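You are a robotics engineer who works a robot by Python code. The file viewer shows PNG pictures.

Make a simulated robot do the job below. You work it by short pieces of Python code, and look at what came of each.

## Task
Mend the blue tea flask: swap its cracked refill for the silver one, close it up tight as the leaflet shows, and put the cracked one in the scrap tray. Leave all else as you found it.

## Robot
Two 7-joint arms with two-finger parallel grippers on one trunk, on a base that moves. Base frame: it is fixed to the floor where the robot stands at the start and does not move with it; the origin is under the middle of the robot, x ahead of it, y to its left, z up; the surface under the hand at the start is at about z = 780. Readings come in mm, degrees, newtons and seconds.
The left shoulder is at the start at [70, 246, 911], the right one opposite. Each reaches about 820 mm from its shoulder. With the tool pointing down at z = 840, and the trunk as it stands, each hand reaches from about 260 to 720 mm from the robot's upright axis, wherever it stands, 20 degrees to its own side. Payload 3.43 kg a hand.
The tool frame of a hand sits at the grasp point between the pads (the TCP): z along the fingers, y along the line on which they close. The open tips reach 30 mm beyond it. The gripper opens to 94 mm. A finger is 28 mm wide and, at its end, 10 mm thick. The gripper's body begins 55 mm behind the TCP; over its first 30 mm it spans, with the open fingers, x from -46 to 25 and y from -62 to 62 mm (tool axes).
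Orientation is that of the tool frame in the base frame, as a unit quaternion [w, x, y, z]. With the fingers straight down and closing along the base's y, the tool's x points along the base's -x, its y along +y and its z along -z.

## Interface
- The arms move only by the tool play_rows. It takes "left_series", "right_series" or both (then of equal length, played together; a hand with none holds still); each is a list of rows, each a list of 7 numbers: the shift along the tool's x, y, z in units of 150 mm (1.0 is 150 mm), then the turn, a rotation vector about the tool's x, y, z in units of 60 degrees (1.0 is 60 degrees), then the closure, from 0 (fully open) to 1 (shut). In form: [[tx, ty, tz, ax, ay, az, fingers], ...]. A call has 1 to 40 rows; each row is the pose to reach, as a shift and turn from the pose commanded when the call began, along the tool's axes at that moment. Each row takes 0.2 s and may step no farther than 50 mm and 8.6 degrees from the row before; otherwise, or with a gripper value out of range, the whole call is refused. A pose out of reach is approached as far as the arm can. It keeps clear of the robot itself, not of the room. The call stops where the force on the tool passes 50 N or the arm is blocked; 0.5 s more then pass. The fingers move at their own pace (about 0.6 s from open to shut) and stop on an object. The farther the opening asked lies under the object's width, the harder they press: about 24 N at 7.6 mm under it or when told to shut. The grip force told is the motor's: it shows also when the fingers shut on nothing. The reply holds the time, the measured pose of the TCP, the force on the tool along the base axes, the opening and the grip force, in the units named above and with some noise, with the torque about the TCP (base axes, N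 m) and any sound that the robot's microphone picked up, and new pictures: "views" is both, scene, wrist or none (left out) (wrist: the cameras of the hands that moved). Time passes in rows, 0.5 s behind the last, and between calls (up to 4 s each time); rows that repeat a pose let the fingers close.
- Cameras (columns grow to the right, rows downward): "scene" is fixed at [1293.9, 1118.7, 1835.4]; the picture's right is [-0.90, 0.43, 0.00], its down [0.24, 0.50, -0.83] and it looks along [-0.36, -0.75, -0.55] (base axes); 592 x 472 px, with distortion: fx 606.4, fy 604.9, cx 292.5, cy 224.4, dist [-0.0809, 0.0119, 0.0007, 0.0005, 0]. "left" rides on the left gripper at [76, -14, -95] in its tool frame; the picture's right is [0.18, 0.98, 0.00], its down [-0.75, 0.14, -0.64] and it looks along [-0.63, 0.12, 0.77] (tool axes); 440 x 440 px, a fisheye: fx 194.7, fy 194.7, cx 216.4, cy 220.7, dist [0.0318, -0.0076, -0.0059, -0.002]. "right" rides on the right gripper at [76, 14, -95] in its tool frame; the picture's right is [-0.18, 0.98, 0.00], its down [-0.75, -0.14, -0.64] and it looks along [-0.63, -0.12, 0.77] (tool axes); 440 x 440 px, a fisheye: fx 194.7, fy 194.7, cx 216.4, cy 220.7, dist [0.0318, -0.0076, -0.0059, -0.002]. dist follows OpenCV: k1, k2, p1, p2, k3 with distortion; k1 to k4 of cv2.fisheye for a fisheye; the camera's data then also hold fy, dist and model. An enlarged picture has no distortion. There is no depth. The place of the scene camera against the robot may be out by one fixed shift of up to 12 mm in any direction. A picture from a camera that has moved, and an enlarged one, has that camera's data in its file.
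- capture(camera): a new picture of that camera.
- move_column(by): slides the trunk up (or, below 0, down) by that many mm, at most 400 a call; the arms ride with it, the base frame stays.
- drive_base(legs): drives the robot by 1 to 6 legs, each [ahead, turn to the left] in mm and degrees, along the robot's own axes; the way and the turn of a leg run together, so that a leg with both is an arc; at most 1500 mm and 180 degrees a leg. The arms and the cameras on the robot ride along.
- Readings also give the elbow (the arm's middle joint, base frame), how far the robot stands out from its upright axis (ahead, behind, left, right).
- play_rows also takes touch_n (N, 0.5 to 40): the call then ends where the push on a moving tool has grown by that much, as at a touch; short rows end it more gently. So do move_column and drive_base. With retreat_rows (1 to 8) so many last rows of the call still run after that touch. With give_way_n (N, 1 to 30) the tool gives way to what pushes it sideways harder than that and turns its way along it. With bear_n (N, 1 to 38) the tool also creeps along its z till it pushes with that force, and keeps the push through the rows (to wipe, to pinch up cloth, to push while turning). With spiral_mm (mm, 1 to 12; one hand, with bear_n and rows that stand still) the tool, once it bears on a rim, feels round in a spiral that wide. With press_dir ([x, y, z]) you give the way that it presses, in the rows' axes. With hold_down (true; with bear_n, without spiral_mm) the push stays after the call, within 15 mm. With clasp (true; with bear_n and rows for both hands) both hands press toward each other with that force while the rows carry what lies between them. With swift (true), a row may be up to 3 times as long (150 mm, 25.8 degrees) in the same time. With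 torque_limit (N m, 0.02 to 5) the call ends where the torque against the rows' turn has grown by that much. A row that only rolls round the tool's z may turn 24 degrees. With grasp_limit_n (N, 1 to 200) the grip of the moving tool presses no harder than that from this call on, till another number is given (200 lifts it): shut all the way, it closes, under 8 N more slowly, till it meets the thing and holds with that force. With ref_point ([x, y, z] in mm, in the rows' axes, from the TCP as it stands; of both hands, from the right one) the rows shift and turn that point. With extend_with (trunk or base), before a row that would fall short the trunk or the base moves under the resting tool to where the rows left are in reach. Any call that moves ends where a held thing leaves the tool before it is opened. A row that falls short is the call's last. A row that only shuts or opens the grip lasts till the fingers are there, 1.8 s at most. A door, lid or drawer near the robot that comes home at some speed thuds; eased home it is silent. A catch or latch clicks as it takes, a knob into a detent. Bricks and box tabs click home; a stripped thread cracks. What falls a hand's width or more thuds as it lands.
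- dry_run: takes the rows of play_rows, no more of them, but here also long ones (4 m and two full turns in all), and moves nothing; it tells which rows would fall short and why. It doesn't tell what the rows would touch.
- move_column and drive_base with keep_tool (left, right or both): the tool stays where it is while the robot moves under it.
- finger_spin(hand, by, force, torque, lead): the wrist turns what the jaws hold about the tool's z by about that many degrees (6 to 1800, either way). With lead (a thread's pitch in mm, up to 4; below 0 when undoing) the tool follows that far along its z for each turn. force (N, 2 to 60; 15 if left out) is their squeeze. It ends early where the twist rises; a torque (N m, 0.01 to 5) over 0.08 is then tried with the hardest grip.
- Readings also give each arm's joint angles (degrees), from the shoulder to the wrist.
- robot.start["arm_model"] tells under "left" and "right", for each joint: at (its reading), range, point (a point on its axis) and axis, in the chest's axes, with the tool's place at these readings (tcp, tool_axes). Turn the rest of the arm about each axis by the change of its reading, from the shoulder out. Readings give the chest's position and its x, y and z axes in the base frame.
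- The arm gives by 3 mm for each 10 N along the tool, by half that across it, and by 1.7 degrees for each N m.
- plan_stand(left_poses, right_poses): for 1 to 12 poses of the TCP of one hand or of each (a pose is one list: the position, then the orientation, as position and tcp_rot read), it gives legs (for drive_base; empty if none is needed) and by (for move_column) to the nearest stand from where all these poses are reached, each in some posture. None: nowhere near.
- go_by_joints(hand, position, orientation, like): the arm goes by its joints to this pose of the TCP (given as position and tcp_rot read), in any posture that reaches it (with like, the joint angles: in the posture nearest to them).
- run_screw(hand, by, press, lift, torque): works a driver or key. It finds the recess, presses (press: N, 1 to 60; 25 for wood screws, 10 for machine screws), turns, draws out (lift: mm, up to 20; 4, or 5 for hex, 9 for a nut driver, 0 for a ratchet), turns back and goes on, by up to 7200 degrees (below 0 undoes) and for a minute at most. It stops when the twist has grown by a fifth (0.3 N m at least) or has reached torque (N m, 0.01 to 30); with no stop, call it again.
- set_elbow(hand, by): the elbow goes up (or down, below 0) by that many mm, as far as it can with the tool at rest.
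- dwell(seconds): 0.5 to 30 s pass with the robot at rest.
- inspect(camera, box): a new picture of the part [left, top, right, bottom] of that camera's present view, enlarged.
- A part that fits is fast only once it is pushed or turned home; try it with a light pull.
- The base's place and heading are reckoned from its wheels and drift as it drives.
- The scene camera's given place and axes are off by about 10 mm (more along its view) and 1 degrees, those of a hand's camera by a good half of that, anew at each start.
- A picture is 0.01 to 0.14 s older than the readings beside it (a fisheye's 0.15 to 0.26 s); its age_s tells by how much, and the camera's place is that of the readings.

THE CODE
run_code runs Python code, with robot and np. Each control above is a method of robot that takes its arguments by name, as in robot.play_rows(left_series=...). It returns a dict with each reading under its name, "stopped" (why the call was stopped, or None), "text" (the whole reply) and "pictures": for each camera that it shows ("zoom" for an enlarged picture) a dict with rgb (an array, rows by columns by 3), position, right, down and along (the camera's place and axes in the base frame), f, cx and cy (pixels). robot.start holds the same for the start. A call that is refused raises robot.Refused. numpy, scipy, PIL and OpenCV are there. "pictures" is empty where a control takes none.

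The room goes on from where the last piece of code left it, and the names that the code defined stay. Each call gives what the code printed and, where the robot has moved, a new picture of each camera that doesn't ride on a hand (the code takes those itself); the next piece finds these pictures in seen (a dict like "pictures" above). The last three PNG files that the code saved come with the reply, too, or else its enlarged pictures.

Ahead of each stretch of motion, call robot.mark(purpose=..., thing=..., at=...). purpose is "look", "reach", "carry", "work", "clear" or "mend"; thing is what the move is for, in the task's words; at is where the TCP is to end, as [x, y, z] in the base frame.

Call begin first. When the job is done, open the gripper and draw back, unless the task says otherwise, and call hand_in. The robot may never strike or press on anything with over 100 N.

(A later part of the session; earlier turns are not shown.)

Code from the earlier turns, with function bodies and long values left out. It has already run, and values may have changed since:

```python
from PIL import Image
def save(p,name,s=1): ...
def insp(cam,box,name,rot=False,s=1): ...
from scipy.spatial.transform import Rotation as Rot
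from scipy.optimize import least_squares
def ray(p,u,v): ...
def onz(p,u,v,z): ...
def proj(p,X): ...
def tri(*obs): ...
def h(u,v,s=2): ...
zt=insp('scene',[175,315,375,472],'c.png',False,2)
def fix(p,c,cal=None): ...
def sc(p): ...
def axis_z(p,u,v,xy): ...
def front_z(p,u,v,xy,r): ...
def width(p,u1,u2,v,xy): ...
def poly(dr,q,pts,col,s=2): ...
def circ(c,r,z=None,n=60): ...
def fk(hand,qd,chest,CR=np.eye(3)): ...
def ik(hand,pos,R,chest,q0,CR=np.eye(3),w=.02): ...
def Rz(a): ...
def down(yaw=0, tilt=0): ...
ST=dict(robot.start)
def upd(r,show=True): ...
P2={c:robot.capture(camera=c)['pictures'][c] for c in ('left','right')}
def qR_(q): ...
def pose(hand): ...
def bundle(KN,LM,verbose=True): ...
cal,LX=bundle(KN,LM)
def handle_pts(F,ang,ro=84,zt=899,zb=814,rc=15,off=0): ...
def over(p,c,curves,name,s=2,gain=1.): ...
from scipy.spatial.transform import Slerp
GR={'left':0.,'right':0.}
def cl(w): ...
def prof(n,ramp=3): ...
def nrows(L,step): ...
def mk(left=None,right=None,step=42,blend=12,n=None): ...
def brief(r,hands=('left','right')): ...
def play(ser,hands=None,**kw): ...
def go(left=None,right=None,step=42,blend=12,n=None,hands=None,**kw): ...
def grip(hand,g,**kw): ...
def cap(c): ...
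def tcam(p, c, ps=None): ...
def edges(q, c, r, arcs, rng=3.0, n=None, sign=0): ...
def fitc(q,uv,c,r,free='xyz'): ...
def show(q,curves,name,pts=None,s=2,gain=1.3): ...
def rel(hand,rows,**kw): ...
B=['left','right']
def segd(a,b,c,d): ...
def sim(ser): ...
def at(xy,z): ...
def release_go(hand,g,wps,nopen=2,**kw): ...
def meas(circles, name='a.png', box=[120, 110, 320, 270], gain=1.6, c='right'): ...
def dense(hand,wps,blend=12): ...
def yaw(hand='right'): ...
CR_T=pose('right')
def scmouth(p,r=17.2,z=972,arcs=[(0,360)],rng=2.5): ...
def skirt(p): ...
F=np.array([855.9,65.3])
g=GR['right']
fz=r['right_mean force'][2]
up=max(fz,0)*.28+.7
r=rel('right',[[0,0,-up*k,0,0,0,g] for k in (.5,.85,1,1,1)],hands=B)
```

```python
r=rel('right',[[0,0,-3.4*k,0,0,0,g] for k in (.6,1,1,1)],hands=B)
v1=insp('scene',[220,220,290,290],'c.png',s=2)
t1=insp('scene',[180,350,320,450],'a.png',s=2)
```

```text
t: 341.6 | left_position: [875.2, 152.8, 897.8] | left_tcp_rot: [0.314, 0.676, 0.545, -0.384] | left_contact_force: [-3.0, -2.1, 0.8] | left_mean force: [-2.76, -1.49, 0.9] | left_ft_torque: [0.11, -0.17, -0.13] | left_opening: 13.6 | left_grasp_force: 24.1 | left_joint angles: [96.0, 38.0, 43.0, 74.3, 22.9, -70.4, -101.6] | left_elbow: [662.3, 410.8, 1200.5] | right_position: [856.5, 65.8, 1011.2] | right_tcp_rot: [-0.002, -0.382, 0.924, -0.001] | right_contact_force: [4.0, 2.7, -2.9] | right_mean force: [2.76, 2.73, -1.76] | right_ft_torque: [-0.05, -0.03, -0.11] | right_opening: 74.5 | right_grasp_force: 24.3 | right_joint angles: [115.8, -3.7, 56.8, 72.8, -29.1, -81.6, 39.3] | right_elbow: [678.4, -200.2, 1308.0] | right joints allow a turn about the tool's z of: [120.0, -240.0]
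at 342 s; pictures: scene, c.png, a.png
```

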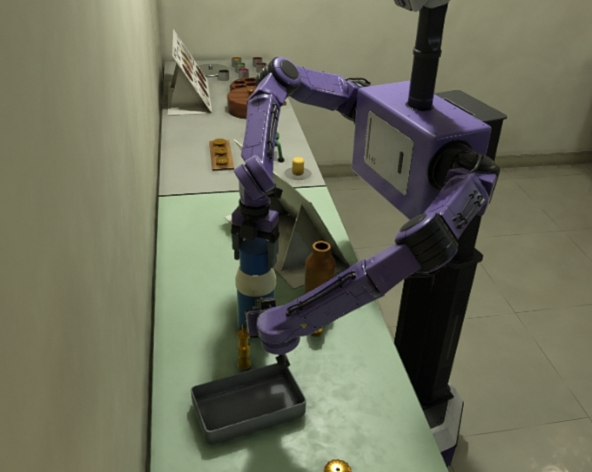

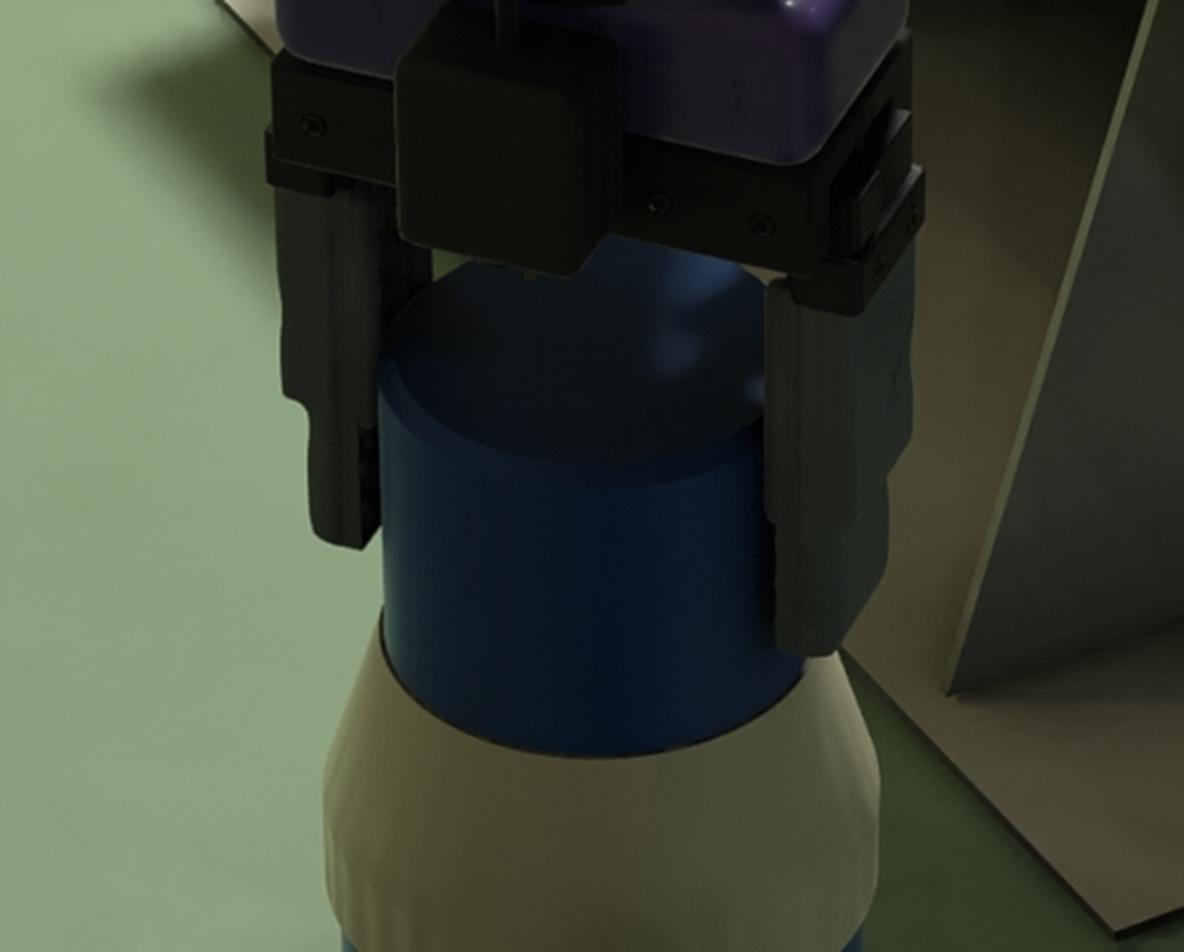

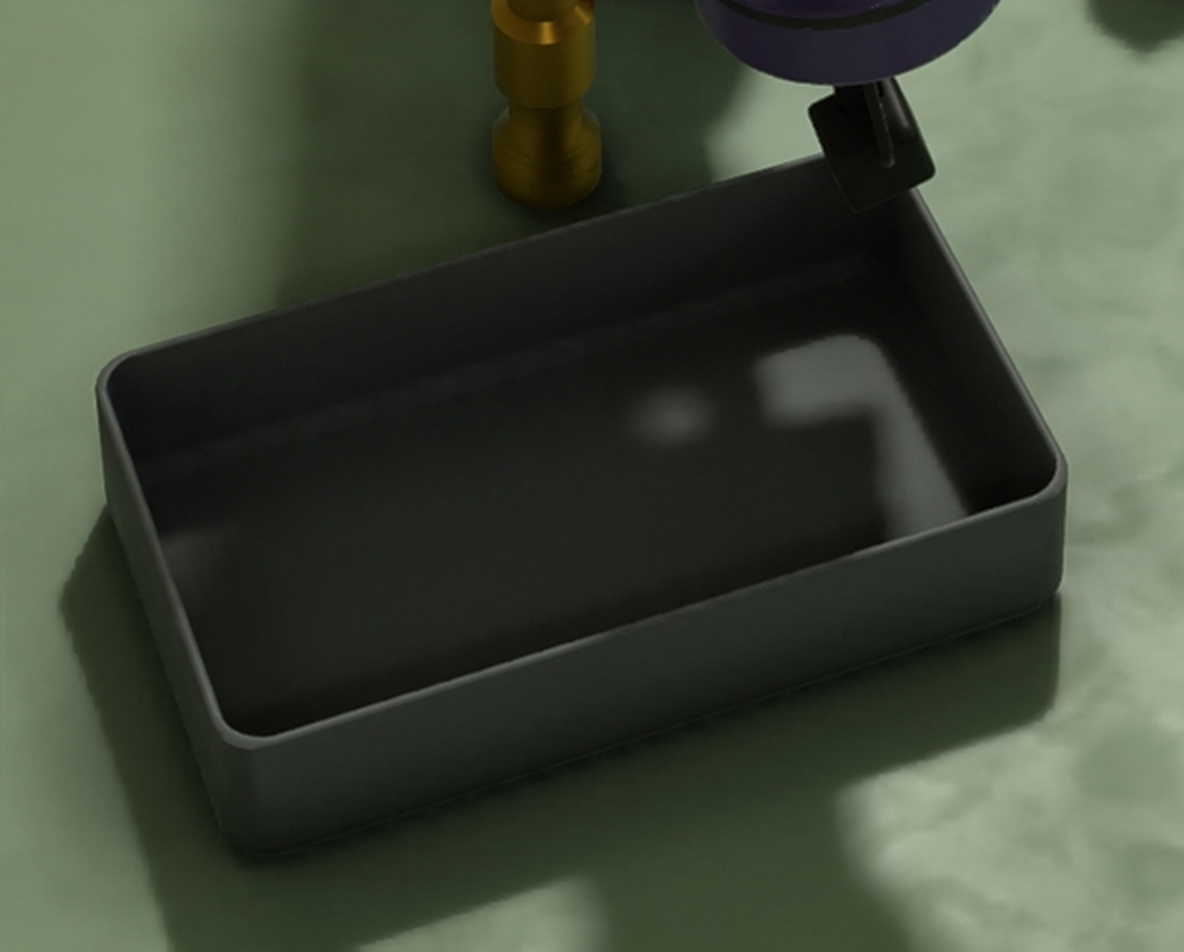

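```python
q=sc(zt); TRc=np.array([onz(q,*h(*uv),823) for uv in [(95,435),(648,274),(785,520),(190,710)]]); print(TRc,TRc.mean(0))
print(onz(sc(t1),*h(245,858),779),onz(sc(t1),*h(243,750),823))
over(P2['left'],'left',[np.r_[TRc,TRc[:1]]],'a.png',s=4); Image.open('a.png').crop((780,360,1140,780)).resize((720,840)).save('a.png')
def cyl(c,r,z0,z1): return np.vstack([circ(c,r,z,20) for z in np.linspace(z0,z1,max(2,int((z1-z0)/6)))])
def lin(a,b,n=50): return np.array(a)+np.linspace(0,1,n)[:,None]*(np.array(b)-np.array(a))
CRp=CR_T[0][:2]
OBS={'A':np.r_[cyl(LX['A'],21,779,845),cyl(LX['A'],16,845,868),cyl(LX['A'],3,868,891)],'B':np.r_[cyl(LX['B'],19,779,825),cyl(LX['B'],8,825,850)],'C':np.r_[cyl(LX['C'],17,779,880),cyl(LX['C'],3,880,904)],
'flask':np.r_[cyl(F,49,779,960),cyl(F,38,960,1024),handle_pts(F,78,92,904,806)],'leaf':np.r_[lin(LX['lt'],LX['lc']),lin(LX['lt'],LX['lt2']),lin(LX['lb'],LX['lc'])],
'tray':np.vstack([lin(TRc[i],TRc[(i+1)%4]) for i in range(4)]),'cr':np.r_[cyl(CRp,38,779,916),cyl(CRp,30,916,928),cyl(CRp,22,928,964)]}
def boxes(w): return [(-17,17,w/2,w/2+16,-55,0),(-17,17,-w/2-16,-w/2,-55,0),(-14,14,w/2,w/2+10,0,30),(-14,14,-w/2-10,-w/2,0,30),(-25,25,-62,62,-85,-55),(-46,-20,-22,22,-115,-55),(-25,25,-52,52,-115,-85),(-42,42,-42,42,-160,-115),(-58,58,-58,58,-250,-160),(62,110,-38,10,-135,-85)]
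def clear(p,R,w,held=None,skip=()):
    out={}
    for n,X in OBS.items():
        if n in skip: continue
        Y=(X-p)@R; d=min(np.linalg.norm(np.maximum(0,np.maximum(np.array(b[::2])-Y,Y-np.array(b[1::2]))),axis=1).min() for b in boxes(w))
        if held is not None:
            b0,u=held; t=(Y-b0)@u; rr=np.linalg.norm(Y-b0-t[:,None]*u,axis=1)
            d=min(d,np.hypot(np.maximum(0,rr-38),np.maximum(0,np.maximum(-t,t-184))).min())
        out[n]=round(d)
    return out
R1=down(-80,65); G1=at(CRp,890)-8*R1[:,2]; print(G1,clear(G1,R1,94))
HELD=(R1.T@(at(CRp,779)-G1),R1.T@np.array([0,0,1.]))
ta=np.degrees(np.arctan2(*((TRc[0]+TRc[3]-TRc[1]-TRc[2])[[1,0]]))); print(ta)
R2=down(ta-180,-25); mid=at(TRc.mean(0)+[1.5,1,0],779+3+38); G2=mid-R2@(HELD[0]+92*HELD[1]); print(G2,R2@HELD[1],clear(G2,R2,86,HELD,('cr',)))
ch=np.array(ST['chest position']); q1,e=ik('left',G1,R1,ch,ST['left_joint angles']); print(q1,e,fk('left',q1,ch)[2][3])
qq=q1
for t in np.linspace(0,1,12):
    qq,e=ik('left',G1+(G2-G1)*t+[0,0,150*np.sin(np.pi*t)],Slerp([0,1],Rot.from_matrix([R1,R2]))(t).as_matrix(),ch,qq); print(qq,round(e,1))
```

```text
[[1077.1  233.3  823. ]
 [ 859.7  243.2  823. ]
 [ 865.5  371.4  823. ]
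 [1084.3  361.   823. ]] [971.6 302.2 823. ]
[1080.6  356.5  779. ] [1080.1  360.1  823. ]
[673.   57.6 893.4] {'A': 10, 'B': 42, 'C': 196, 'flask': 71, 'leaf': 66, 'tray': 181, 'cr': 9}
-2.6580836548792424
[950.8 304.3 827.3] [-1.  0. -0.] {'A': 153, 'B': 308, 'C': 51, 'flask': 91, 'leaf': 312, 'tray': 4}
[  75.1   65.    58.8  130.3    3.3   -4.7 -129.6] 0.034488665541837084 [ 553.1  501.8 1144.6]
[  75.1   65.    58.8  130.3    3.2   -4.7 -129.6] 0.0
[ 108.5   60.2   35.5  131.5    0.6  -10.7 -119.1] 0.0
[ 128.1   53.9   24.7  130.1   -1.   -19.4 -111.8] 0.0
[ 138.6   48.6   20.6  126.6   -2.7  -28.6 -108.1] 0.0
[ 143.4   44.4   19.4  122.    -5.1  -36.3 -107.8] 0.0
[ 144.7   41.    19.2  117.1   -8.7  -41.3 -110.4] 0.0
[ 143.5   38.    19.   112.5  -13.8  -43.1 -115.1] 0.0
[ 140.4   35.3   18.5  108.4  -20.5  -41.4 -121. ] 0.0
[ 135.6   32.3   17.5  104.3  -28.8  -36.4 -127.3] 0.0
[ 129.5   28.7   15.6   99.8  -38.   -28.6 -133.2] 0.0
[ 122.    23.5   12.2   93.9  -47.4  -18.3 -137.7] 0.0
[ 113.1   15.3    5.4   85.8  -54.1   -5.3 -141.2] 0.0
at 342 s; pictures: a.png
```

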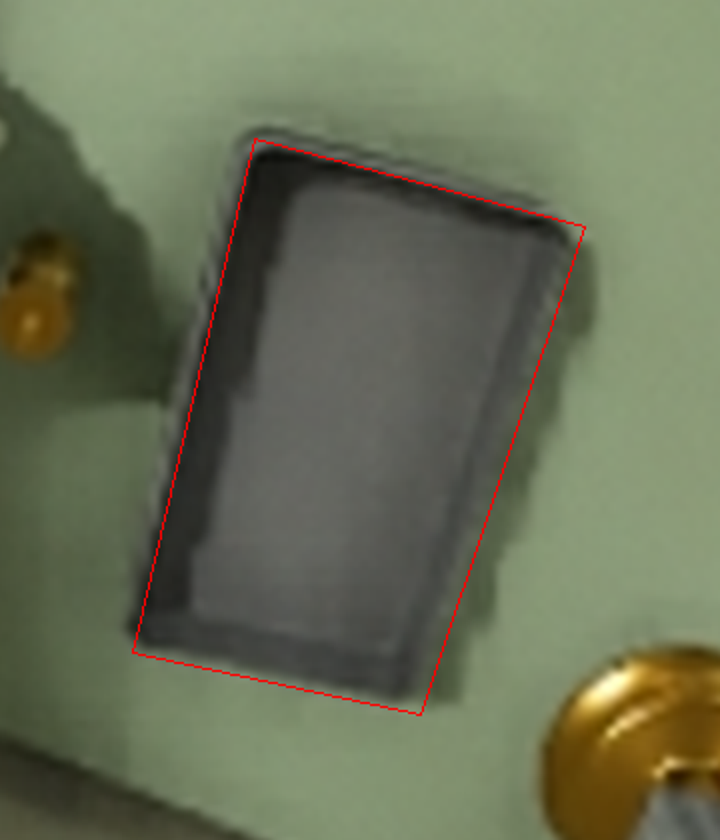

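```python
TRc=np.array([onz(q,*h(*uv),820) for uv in [(95,435),(648,274),(785,520),(190,710)]]); OBS['tray']=np.vstack([lin(TRc[i],TRc[(i+1)%4]) for i in range(4)])
R1=down(-73,65); G1=at(CRp,891)-8*R1[:,2]; G0=G1-75*R1[:,2]; print(G1,G0,clear(G1,R1,94),clear((G0+G1)/2,R1,94))
def pathclear(rows,hd='left',held=None,skip=(),w=None):
    p0,R0=pose(hd); out=[]
    for a in rows:
        p=p0+R0@np.array(a[:3])*150; R=R0@Rot.from_rotvec(np.radians(np.array(a[3:6])*60)).as_matrix()
        out.append(clear(p,R,w or 94*(1-a[6]),held,skip))
    for k in out[0]: print(k,[o[k] for o in out])
GR['left']=cl(36); GR['right']=0.
pl,Rl=pose('left'); pr,Rr=pose('right')
ser=mk(left=[(pl-60*Rl[:,2]+[0,0,12],None,None),([850,215,975],down(-98,61),cl(44)),(G0+[10,35,35],R1,0.),(G0,R1,0.)],
       right=[(at(pr,1100),None,None),([810,-120,1190],down(30),None)],blend=14,step=34)
for k in ser: ser[k]=[[0,0,0,0,0,0,GR[k[:-7]]]]*2+ser[k]
pathclear(ser['left_series']); sim(ser)
```

```text
[672.2  57.4 894.4] [652.3 122.4 926.1] {'A': 15, 'B': 44, 'C': 202, 'flask': 73, 'leaf': 63, 'tray': 194, 'cr': 9} {'A': 19, 'B': 47, 'C': 202, 'flask': 81, 'leaf': 83, 'tray': 194, 'cr': 10}
A [99, 99, 102, 110, 122, 119, 101, 74, 56, 54, 54, 45, 33, 26, 24]
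B [255, 255, 260, 271, 285, 279, 258, 224, 191, 159, 130, 105, 80, 62, 53]
C [10, 10, 12, 13, 25, 50, 75, 95, 117, 139, 162, 187, 201, 206, 207]
flask [11, 11, 17, 18, 36, 52, 59, 55, 54, 62, 75, 92, 98, 98, 97]
leaf [237, 237, 247, 267, 294, 282, 261, 236, 212, 189, 169, 151, 133, 119, 112]
tray [26, 26, 34, 48, 68, 88, 98, 104, 124, 152, 168, 185, 194, 195, 197]
cr [145, 145, 151, 162, 175, 170, 153, 124, 97, 74, 58, 52, 42, 32, 27]
left 15 forearm-leaflet 326.0 cam 262.0 err 0.1 q [ 100.7   86.2   32.8  141.1  -18.4   -9.  -109.7] elbow [ 458.7  537.3 1178.5]
right 15 forearm-leaflet 245.0 cam 155.0 err 0.0 q [144.8  29.3  53.7  98.8 -14.5 -99.3  51. ] elbow [ 581.2 -364.8 1402.4]
every row is in reach
at 342 s; pictures: scene
```

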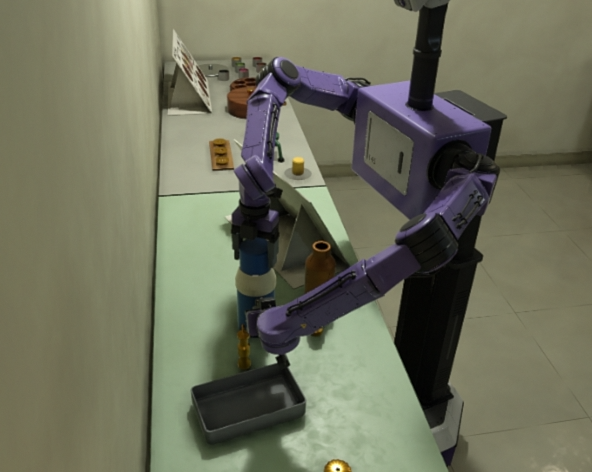

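```python
ser=mk(left=[(pl-60*Rl[:,2]+[0,0,12],None,None),([850,215,970],down(-98,61),cl(44)),(G0+[22,25,24],down(-77,65),0.),(G0,R1,0.)],
       right=[(at(pr,1100),None,None),([810,-120,1190],down(30),None)],blend=14,step=32)
for k in ser: ser[k]=[[0,0,0,0,0,0,GR[k[:-7]]]]*2+ser[k]
pathclear(ser['left_series']); d=robot.dry_run(**ser)['text']; print(d)
p0,R0=pose('left')
mA=min(clear(p0+R0@np.array(a[:3])*150,R0@Rot.from_rotvec(np.radians(np.array(a[3:6])*60)).as_matrix(),94*(1-a[6]))['A'] for a in ser['left_series'])
if 'every row' in d and mA>=18:
    robot.mark(purpose='reach',thing='cracked refill',at=G1.tolist())
    r=play(ser)
    w1=insp('left',[100,70,340,300],'a.png'); q=tcam(w1,'left',pose('left'))
    show(q,[circ(CRp,38,800),circ(CRp,38,891),lin(at(CRp,779),at(CRp,963))],'a.png',gain=1.4)
    v1=insp('scene',[200,230,320,350],'b.png',s=2)
```

```text
A [99, 99, 102, 109, 121, 118, 101, 73, 51, 43, 53, 37, 28, 24, 24]
B [255, 255, 260, 270, 284, 279, 260, 227, 195, 162, 132, 104, 78, 61, 53]
C [10, 10, 12, 13, 23, 45, 69, 88, 106, 126, 148, 171, 191, 202, 207]
flask [11, 11, 17, 17, 34, 48, 55, 51, 47, 51, 59, 73, 87, 94, 97]
leaf [237, 237, 247, 266, 291, 285, 265, 241, 216, 193, 171, 151, 132, 119, 112]
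tray [26, 26, 33, 47, 66, 83, 92, 95, 109, 132, 157, 172, 185, 193, 197]
cr [145, 145, 150, 161, 175, 170, 154, 125, 97, 72, 52, 42, 34, 29, 27]
every row is in reach
t: 346.0 | left_position: [653.1, 120.2, 929.2] | left_tcp_rot: [0.43, 0.5, 0.68, -0.319] | left_contact_force: [-1.3, -1.4, -1.0] | left_ft_torque: [0.0, -0.01, -0.01] | left_opening: 93.9 | left_grasp_force: 0.0 | left_joint angles: [154.6, 96.3, -19.1, 141.5, -57.5, -15.3, -70.6] | left_elbow: [425.2, 535.8, 1147.3] | right_position: [811.6, -120.9, 1190.5] | right_tcp_rot: [0.002, -0.263, 0.965, 0.001] | right_contact_force: [-0.1, 0.0, 0.1] | right_ft_torque: [-0.01, 0.01, 0.0] | right_opening: 94.0 | right_grasp_force: 0.1 | right_joint angles: [144.6, 29.6, 53.8, 98.8, -14.8, -99.3, 50.5] | right_elbow: [583.1, -365.5, 1399.1] | left joints allow a turn about the tool's z of: [120.0, -250.0] | right joints allow a turn about the tool's z of: [160.0, -280.0]
at 346 s; pictures: scene, a.png, b.png
```

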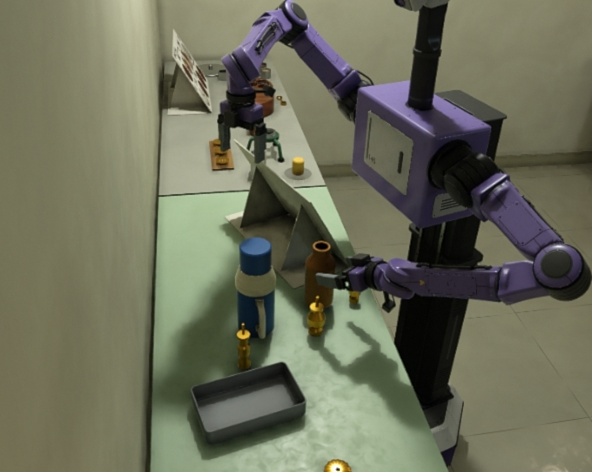

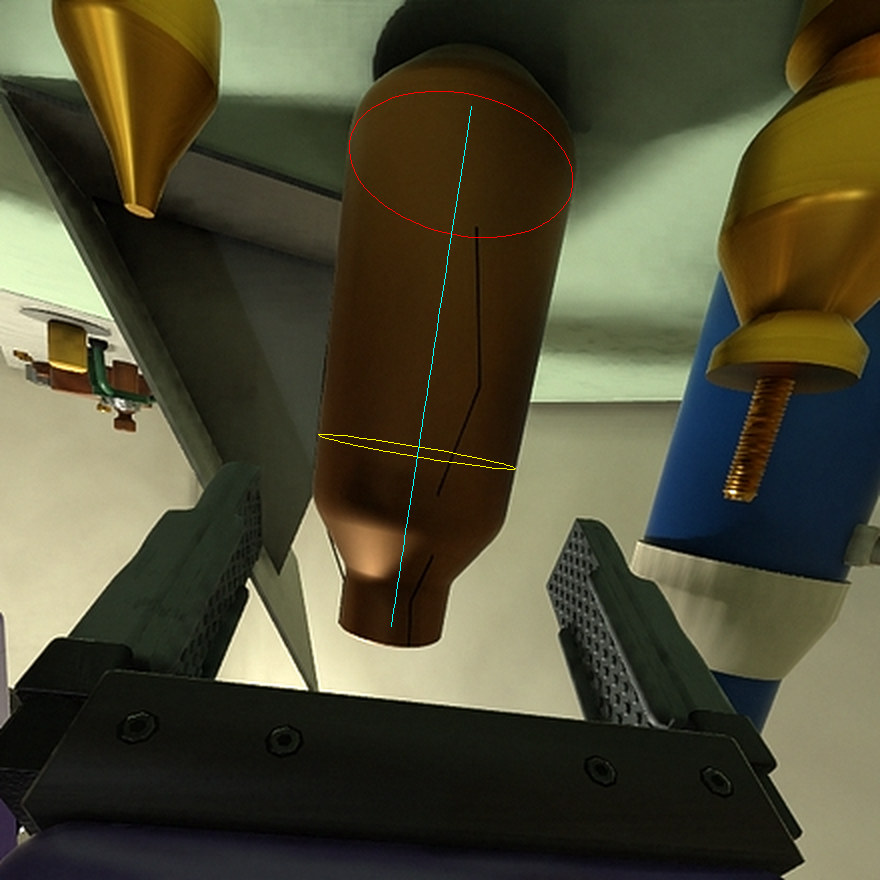

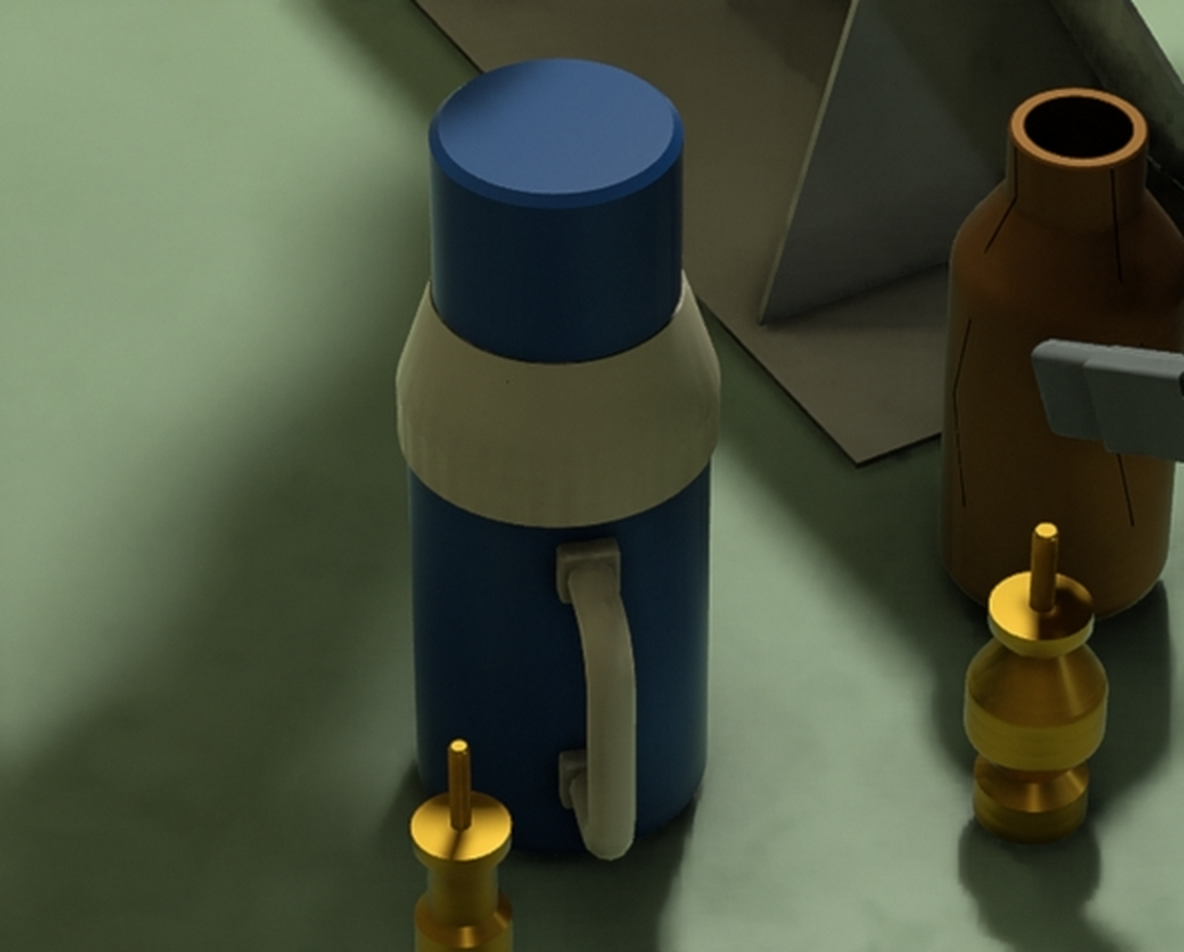

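```python
r=rel('left',[[0,0,z,0,0,0,gg] for z,gg in [(8,0),(22,0),(40,0),(56,0),(68,0),(74,cl(90)),(74,cl(82))]])
r=grip('left',cl(64))
pl,Rl=pose('left'); HELD=(Rl.T@(at(CRp,779)-pl),Rl.T@np.array([0,0,1.])); print(HELD)
w1=insp('left',[100,70,340,300],'a.png'); q=tcam(w1,'left',pose('left'))
show(q,[circ(CRp,38,800),circ(CRp,38,891),lin(at(CRp,779),at(CRp,963))],'a.png',gain=1.4); heldRef=w1
tl=np.degrees(np.arcsin(-HELD[1][2])); R2=down(ta-180,-tl); mid=at(TRc.mean(0)+[1,.5,0],820); G2=mid-R2@(HELD[0]*[1,0,1]+92*HELD[1]); print(tl,G2,R2@HELD[1])
SL=Slerp([0,1],Rot.from_matrix([Rl,R2]))
ser=mk(left=[(pl+[3,0,125],SL(.04).as_matrix(),None),([745,185,1045],SL(.35).as_matrix(),None),([880,290,1000],SL(.8).as_matrix(),None),(G2+[0,0,100],R2,None),(G2+[0,0,55],R2,None)],blend=16,step=34)
pathclear(ser['left_series'],held=HELD,skip=('cr',),w=76); sim(ser)
```

```text
t: 347.9 | left_position: [673.2, 58.1, 896.6] | left_tcp_rot: [0.43, 0.501, 0.679, -0.321] | left_contact_force: [0.3, 0.4, -0.5] | left_ft_torque: [-0.03, -0.02, 0.0] | left_opening: 81.9 | left_grasp_force: 0.0 | left_joint angles: [165.8, 127.3, -29.7, 134.2, -97.0, -37.5, -35.6] | left_elbow: [398.1, 473.2, 1007.1] | left joints allow a turn about the tool's z of: [140.0, -210.0]
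t: 348.5 | left_position: [673.1, 57.9, 896.7] | left_tcp_rot: [0.43, 0.501, 0.679, -0.321] | left_contact_force: [-0.7, 0.0, 0.7] | left_mean force: [-0.55, -0.13, 0.31] | left_ft_torque: [0.0, 0.03, 0.01] | left_opening: 80.2 | left_grasp_force: 24.4 | left_joint angles: [165.8, 127.3, -29.8, 134.2, -96.9, -37.4, -35.6] | left_elbow: [398.1, 473.2, 1007.1] | left joints allow a turn about the tool's z of: [140.0, -210.0]
(array([103.4,  -0.4,  56.6]), array([-0.9, -0. , -0.4]))
25.094229051100427 [946.  301.  827.4] [-1.   0.1  0. ]
A [22, 43, 45, 49, 51, 32, 29, 25, 21, 40, 68, 89, 105, 118, 127, 133, 137, 139, 145, 154, 160, 163, 168, 176, 180, 176, 175]
B [43, 44, 49, 64, 80, 95, 115, 139, 166, 192, 211, 222, 234, 248, 252, 258, 266, 276, 288, 301, 312, 318, 327, 336, 340, 330, 325]
C [204, 208, 217, 222, 214, 192, 170, 150, 135, 123, 114, 102, 89, 80, 76, 76, 82, 89, 96, 101, 95, 81, 72, 64, 61, 56, 55]
flask [81, 80, 80, 81, 83, 68, 58, 53, 55, 62, 68, 69, 69, 71, 77, 84, 93, 101, 110, 116, 113, 108, 108, 109, 107, 98, 94]
leaf [46, 52, 44, 42, 49, 67, 86, 104, 122, 140, 158, 172, 186, 200, 216, 232, 250, 268, 286, 305, 322, 321, 319, 318, 315, 311, 309]
tray [199, 210, 223, 226, 224, 203, 182, 165, 153, 147, 139, 124, 110, 102, 100, 103, 108, 113, 118, 117, 112, 103, 93, 75, 52, 32, 24]
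left 27 forearm-leaflet 255.0 cam 184.0 err 19.0 q [ 111.7   44.2   35.4   93.2  -88.4  -37.9 -118.1] elbow [ 631.6  437.6 1255.4]
left hand would fall short: row 4, 5, 6, 7, 8, 9, 10, 11, 12, 13, 14, 15, 16, 17, 18, 19, 20, 21, 22, 23, 24, 25, 26, 27 (row 4: joint 4 at its end (1 is at the shoulder); short by 23.0 mm and 1.0 degrees; another posture of the arm reaches the last pose; with extend_with the robot looks for a place from which the rows are in reach)
at 349 s; pictures: scene, a.png
```

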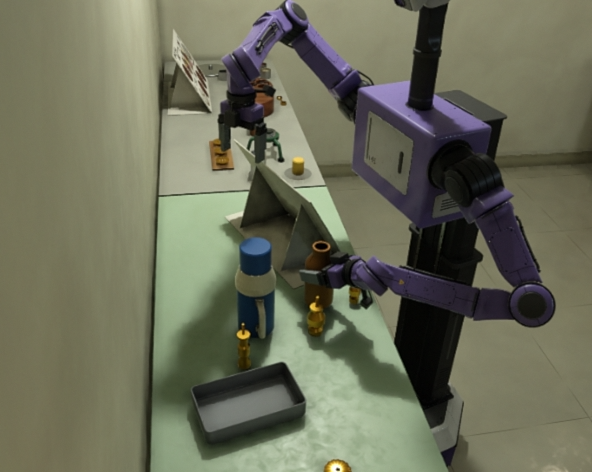

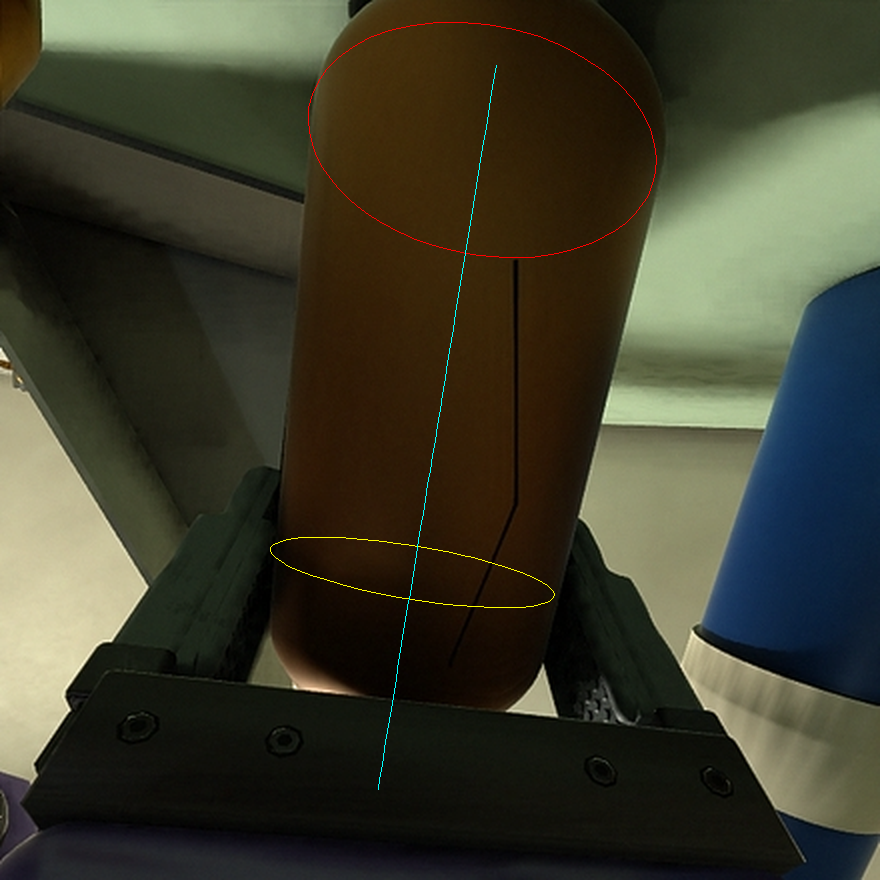

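```python
def plan2(n=None):
    return mk(left=[(pl+[2,0,45],down(-76,65),None),(pl+[12,0,95],down(-90,63),None),(pl+[30,25,140],down(-104,56),None),([775,200,1040],down(-130,28),None),([890,292,985],down(-165,-10),None),(G2+[0,0,100],R2,None),(G2+[0,0,60],R2,None)],blend=16,step=36)
ser=plan2(); pathclear(ser['left_series'],held=HELD,skip=('cr',),w=80); sim(ser); print(ST['trunk travel left (down, up)'])
```

```text
A [23, 43, 46, 47, 40, 34, 35, 31, 21, 36, 68, 96, 114, 126, 133, 136, 137, 143, 153, 161, 166, 174, 180, 177, 175]
B [43, 44, 50, 63, 76, 93, 111, 134, 161, 191, 219, 241, 254, 260, 263, 269, 278, 290, 304, 315, 323, 333, 340, 333, 327]
C [203, 205, 205, 207, 208, 196, 179, 155, 135, 119, 107, 100, 90, 81, 79, 82, 88, 89, 87, 81, 72, 63, 60, 55, 53]
flask [78, 77, 74, 69, 68, 63, 55, 49, 48, 50, 54, 62, 67, 72, 79, 85, 96, 98, 102, 105, 105, 106, 106, 100, 95]
leaf [45, 52, 46, 45, 52, 65, 82, 102, 121, 140, 160, 180, 197, 214, 232, 252, 272, 292, 305, 305, 307, 312, 314, 312, 310]
tray [198, 208, 212, 207, 203, 205, 191, 169, 151, 138, 127, 114, 101, 93, 91, 96, 102, 102, 99, 94, 88, 77, 57, 38, 28]
left 25 forearm-leaflet 258.0 cam 189.0 err 63.1 q [ 103.5   51.1   49.3   93.6  -91.7  -47.5 -118.3] elbow [ 617.2  459.2 1224.5]
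left hand would fall short: row 4, 5, 6, 7, 8, 9, 10, 11, 12, 13, 14, 15, 16, 17, 18, 19, 20, 21, 22, 23, 24, 25 (row 4: joint 1, 2 at its end (1 is at the shoulder); short by 8.0 mm and 2.0 degrees; another posture of the arm reaches the last pose; with extend_with the robot looks for a place from which the rows are in reach)
[-777.0, 63.0]
at 349 s; pictures: scene
```

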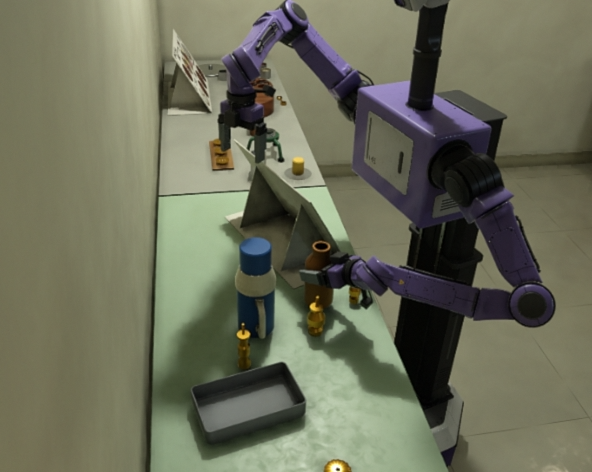

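```python
cands={
'a':[(pl+[-2,8,24],down(-73,65),None),([652,118,935],down(-76,65),None),([652,205,960],down(-88,60),None),([740,280,985],down(-118,38),None),([880,301,970],down(-162,-6),None),(G2+[0,0,100],R2,None),(G2+[0,0,60],R2,None)],
'b':[(pl+[-2,8,24],down(-73,65),None),([650,120,932],down(-73,65),None),([640,215,950],down(-80,62),None),([730,290,985],down(-115,40),None),([880,301,970],down(-162,-6),None),(G2+[0,0,100],R2,None),(G2+[0,0,60],R2,None)]}
for k,w in cands.items():
    ser=mk(left=w,blend=10,step=34); print(k); pathclear(ser['left_series'],held=HELD,skip=('cr',),w=80); sim(ser)
```

```text
a
A [21, 35, 26, 18, 19, 34, 41, 50, 63, 78, 96, 112, 120, 124, 128, 131, 132, 134, 137, 142, 150, 155, 160, 166, 175, 181, 177, 175]
B [41, 35, 24, 30, 53, 82, 111, 138, 165, 191, 215, 235, 245, 250, 254, 258, 263, 270, 279, 288, 299, 307, 315, 325, 335, 341, 333, 327]
C [205, 209, 213, 214, 214, 216, 208, 198, 188, 179, 172, 166, 153, 140, 130, 121, 114, 109, 102, 96, 92, 85, 75, 67, 63, 60, 55, 53]
flask [79, 82, 94, 107, 119, 134, 135, 132, 130, 131, 134, 136, 133, 129, 123, 117, 112, 108, 105, 104, 105, 105, 105, 106, 107, 107, 100, 95]
leaf [49, 65, 92, 121, 150, 179, 193, 203, 214, 226, 239, 251, 256, 262, 268, 276, 284, 293, 302, 312, 315, 311, 310, 312, 314, 315, 312, 310]
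tray [197, 202, 202, 196, 182, 173, 158, 141, 125, 111, 97, 86, 73, 62, 53, 47, 47, 57, 62, 66, 71, 73, 74, 75, 70, 57, 37, 28]
left 28 forearm-leaflet 266.0 cam 209.0 err 0.0 q [ 109.4   47.2   40.3   93.6  -89.4  -42.  -118.2] elbow [ 625.1  447.4 1245.6]
every row is in reach
b
A [21, 35, 26, 21, 26, 43, 52, 58, 67, 79, 93, 109, 121, 126, 130, 132, 134, 135, 135, 138, 143, 149, 155, 159, 166, 175, 181, 177, 175]
B [41, 34, 23, 28, 49, 76, 103, 127, 152, 176, 200, 223, 240, 248, 253, 256, 259, 265, 271, 279, 288, 298, 307, 315, 324, 334, 341, 333, 327]
C [205, 210, 214, 218, 219, 224, 220, 210, 201, 194, 187, 182, 175, 163, 150, 138, 128, 120, 113, 105, 98, 92, 86, 76, 68, 63, 60, 55, 53]
flask [79, 82, 95, 111, 127, 147, 153, 149, 146, 146, 147, 149, 149, 143, 138, 130, 123, 117, 111, 108, 106, 105, 105, 105, 106, 107, 107, 100, 95]
leaf [49, 65, 94, 124, 155, 186, 203, 212, 221, 230, 241, 252, 261, 264, 268, 273, 280, 287, 295, 303, 312, 316, 311, 310, 312, 314, 315, 312, 310]
tray [197, 202, 203, 198, 188, 183, 172, 157, 142, 128, 115, 103, 91, 76, 64, 55, 48, 46, 55, 60, 65, 70, 73, 74, 75, 71, 57, 37, 28]
left 29 forearm-leaflet 266.0 cam 209.0 err 0.0 q [ 106.1   49.6   45.5   93.6  -90.8  -45.3 -118.2] elbow [ 620.4  454.8 1233.3]
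every row is in reach
at 349 s; pictures: scene
```

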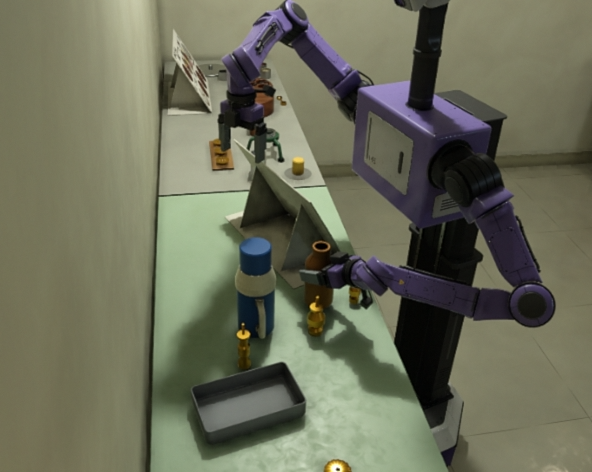

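```python
s_,A_=dense('left',cands['b'],10)
v=[6,12]+[18]*9+[24,30]; rest=s_[-1]-sum(v)-36; m=int(np.ceil(rest/38)); v+=[rest/m]*m+[24,12]
ser={'left_series':np.array([np.interp(np.cumsum(v),s_,A_[:,k]) for k in range(7)]).T.tolist()}
pathclear(ser['left_series'],held=HELD,skip=('cr','flask','leaf','C'),w=80); d=robot.dry_run(**ser)['text']; print(len(v),d)
if 'every row' in d:
    robot.mark(purpose='carry',thing='cracked refill to the scrap tray',at=G2.tolist())
    r=play(ser)
    def refill_curves(ps):
        p,R=ps; b=p+R@HELD[0]; u=R@HELD[1]; e1=R[:,1]; e2=np.cross(u,e1); a=np.linspace(0,2*np.pi,40)[:,None]
        return [b+u*t+rr*(np.cos(a)*e1+np.sin(a)*e2) for t,rr in ((0,26),(18,38),(136,38),(184,21.7))]
    t1=insp('scene',[170,320,330,450],'a.png'); show(sc(t1),refill_curves(pose('left'))+[np.r_[TRc,TRc[:1]]],'a.png')
    w1=cap('left'); show(tcam(w1,'left',pose('left')),refill_curves(pose('left'))+[np.vstack([lin(TRc[i],TRc[(i+1)%4]) for i in range(4)])],'b.png')
    w2=insp('right',[300,100,420,230],'c.png',s=2)
```

```text
A [18, 26, 36, 30, 25, 22, 20, 23, 29, 39, 49, 53, 57, 67, 81, 97, 115, 124, 128, 132, 134, 135, 136, 139, 145, 153, 157, 164, 173, 181, 177, 175]
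B [42, 39, 33, 26, 22, 24, 31, 43, 56, 71, 86, 104, 126, 153, 180, 206, 231, 244, 251, 255, 259, 264, 272, 281, 291, 302, 311, 321, 332, 341, 333, 327]
tray [196, 200, 202, 202, 204, 202, 196, 190, 186, 184, 181, 172, 158, 142, 126, 112, 99, 83, 68, 57, 48, 46, 56, 61, 67, 73, 73, 74, 73, 59, 38, 28]
32 every row is in reach
t: 355.5 | left_position: [945.5, 302.5, 888.3] | left_tcp_rot: [0.002, 0.976, -0.02, 0.216] | left_contact_force: [-0.3, 0.1, -1.2] | left_ft_torque: [-0.01, 0.05, -0.03] | left_opening: 80.1 | left_grasp_force: 24.0 | left_joint angles: [106.9, 49.6, 44.7, 94.0, -90.6, -45.4, -117.8] | left_elbow: [621.9, 452.5, 1237.3] | left joints allow a turn about the tool's z of: [50.0, -290.0]
at 355 s; pictures: scene, a.png, b.png, c.png
```

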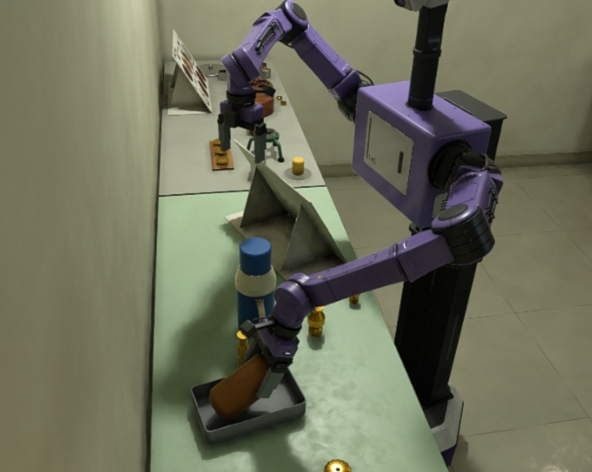

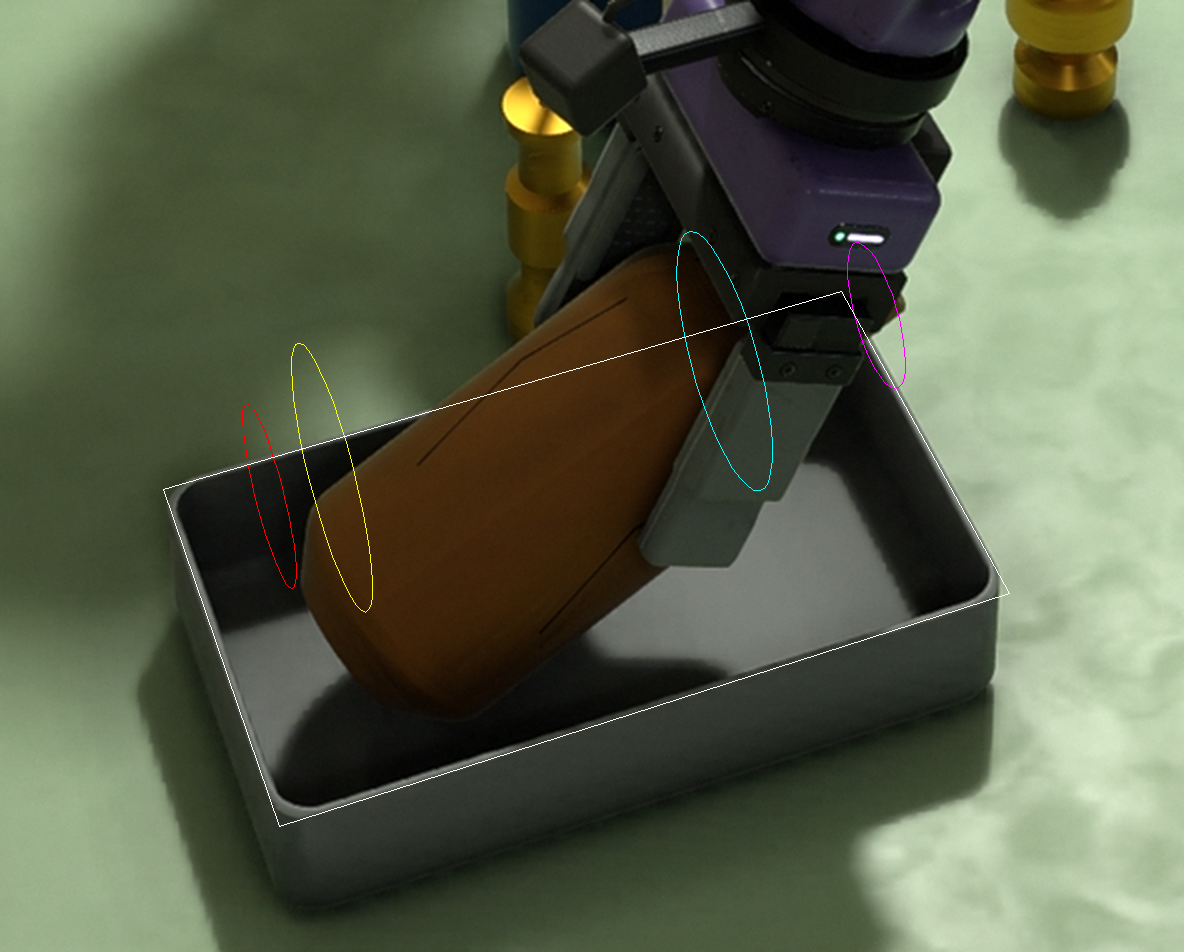

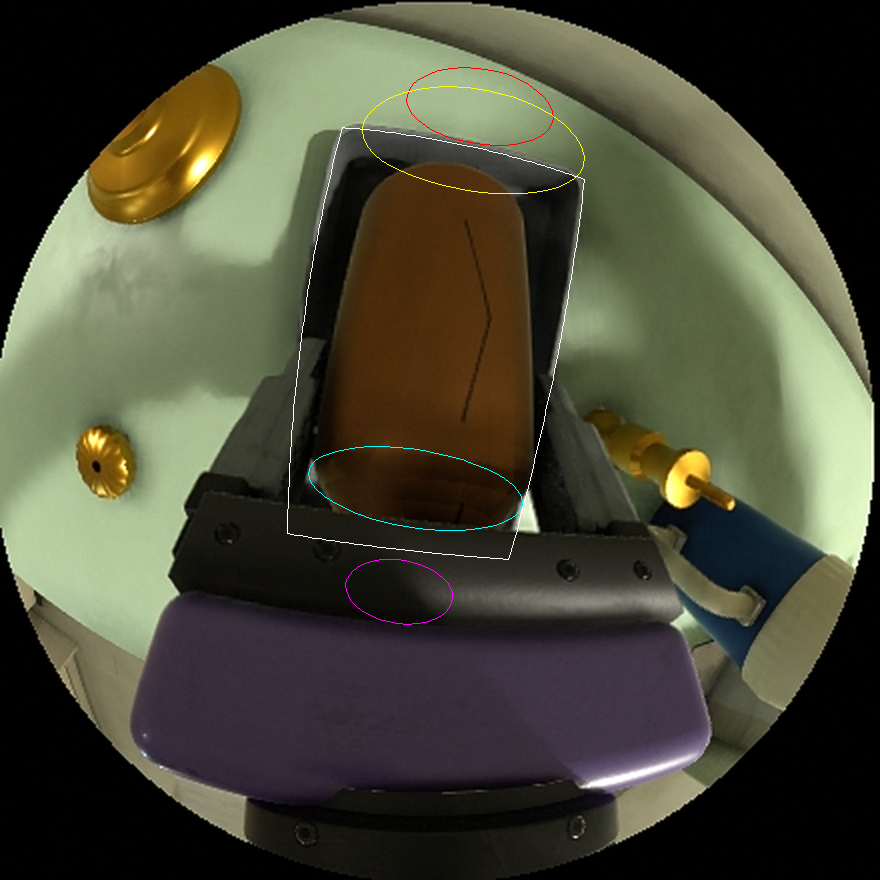

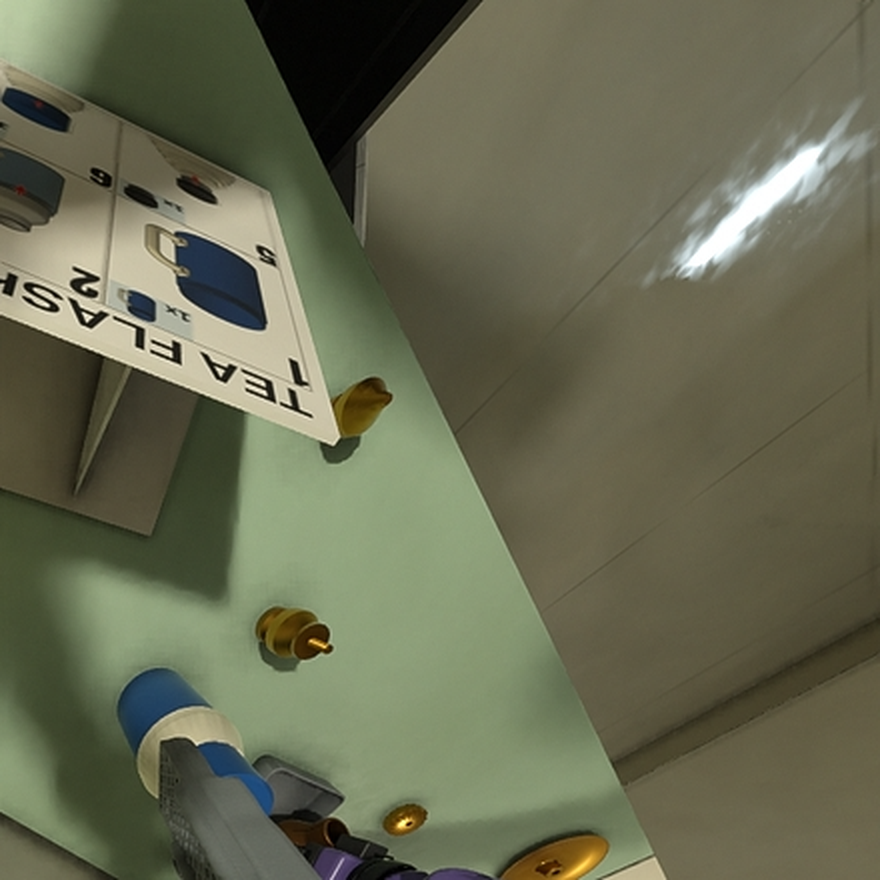

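```python
H0=HELD
def heldrot(a,sl=0,piv=np.array([-14,0,0.])):
    Ry=Rot.from_euler('y',-a,degrees=True).as_matrix(); u=Ry@H0[1]
    return piv+Ry@(H0[0]-piv)-sl*u,u
# crack points before and after, in the tool frame
def oncyl(q,uv,H,r=38.3):
    o,d=ray(q,*uv); b,u=H; w=o-b; w=w-(w@u)*u; dd=d-(d@u)*u
    t=min(np.roots([dd@dd,2*w@dd,w@w-r*r]).real); return o+t*d
q0=tcam(heldRef,'left'); X=np.array([oncyl(q0,h(*uv),H0) for uv in [(516,260),(516,504),(449,667)]])
q1=tcam(w1,'left'); UV=np.array([h(465,219),h(491,318),h(463,421)])
piv=np.array([-14,0,0.])
def res(x):
    Ry=Rot.from_euler('y',-x[0],degrees=True).as_matrix()
    return np.r_[(proj(q1,(X-piv-x[1]*H0[1])@Ry.T+piv)-UV).ravel(),x[1]*.1]
s=least_squares(res,[20,0]); print(s.x,s.fun)
HELD=heldrot(*s.x); cv=refill_curves(pose('left')); print([ (c[:,2].min().round(),c[:,0].max().round()) for c in cv])
show(sc(t1),cv,'a.png')
```

```text
[30.3  1.2] [ 3.5  1.1  1.2  0.7  0.2 -0.9  0.1]
[(np.float64(792.0), np.float64(1059.0)), (np.float64(791.0), np.float64(1049.0)), (np.float64(851.0), np.float64(948.0)), (np.float64(889.0), np.float64(898.0))]
at 355 s; pictures: a.png
```

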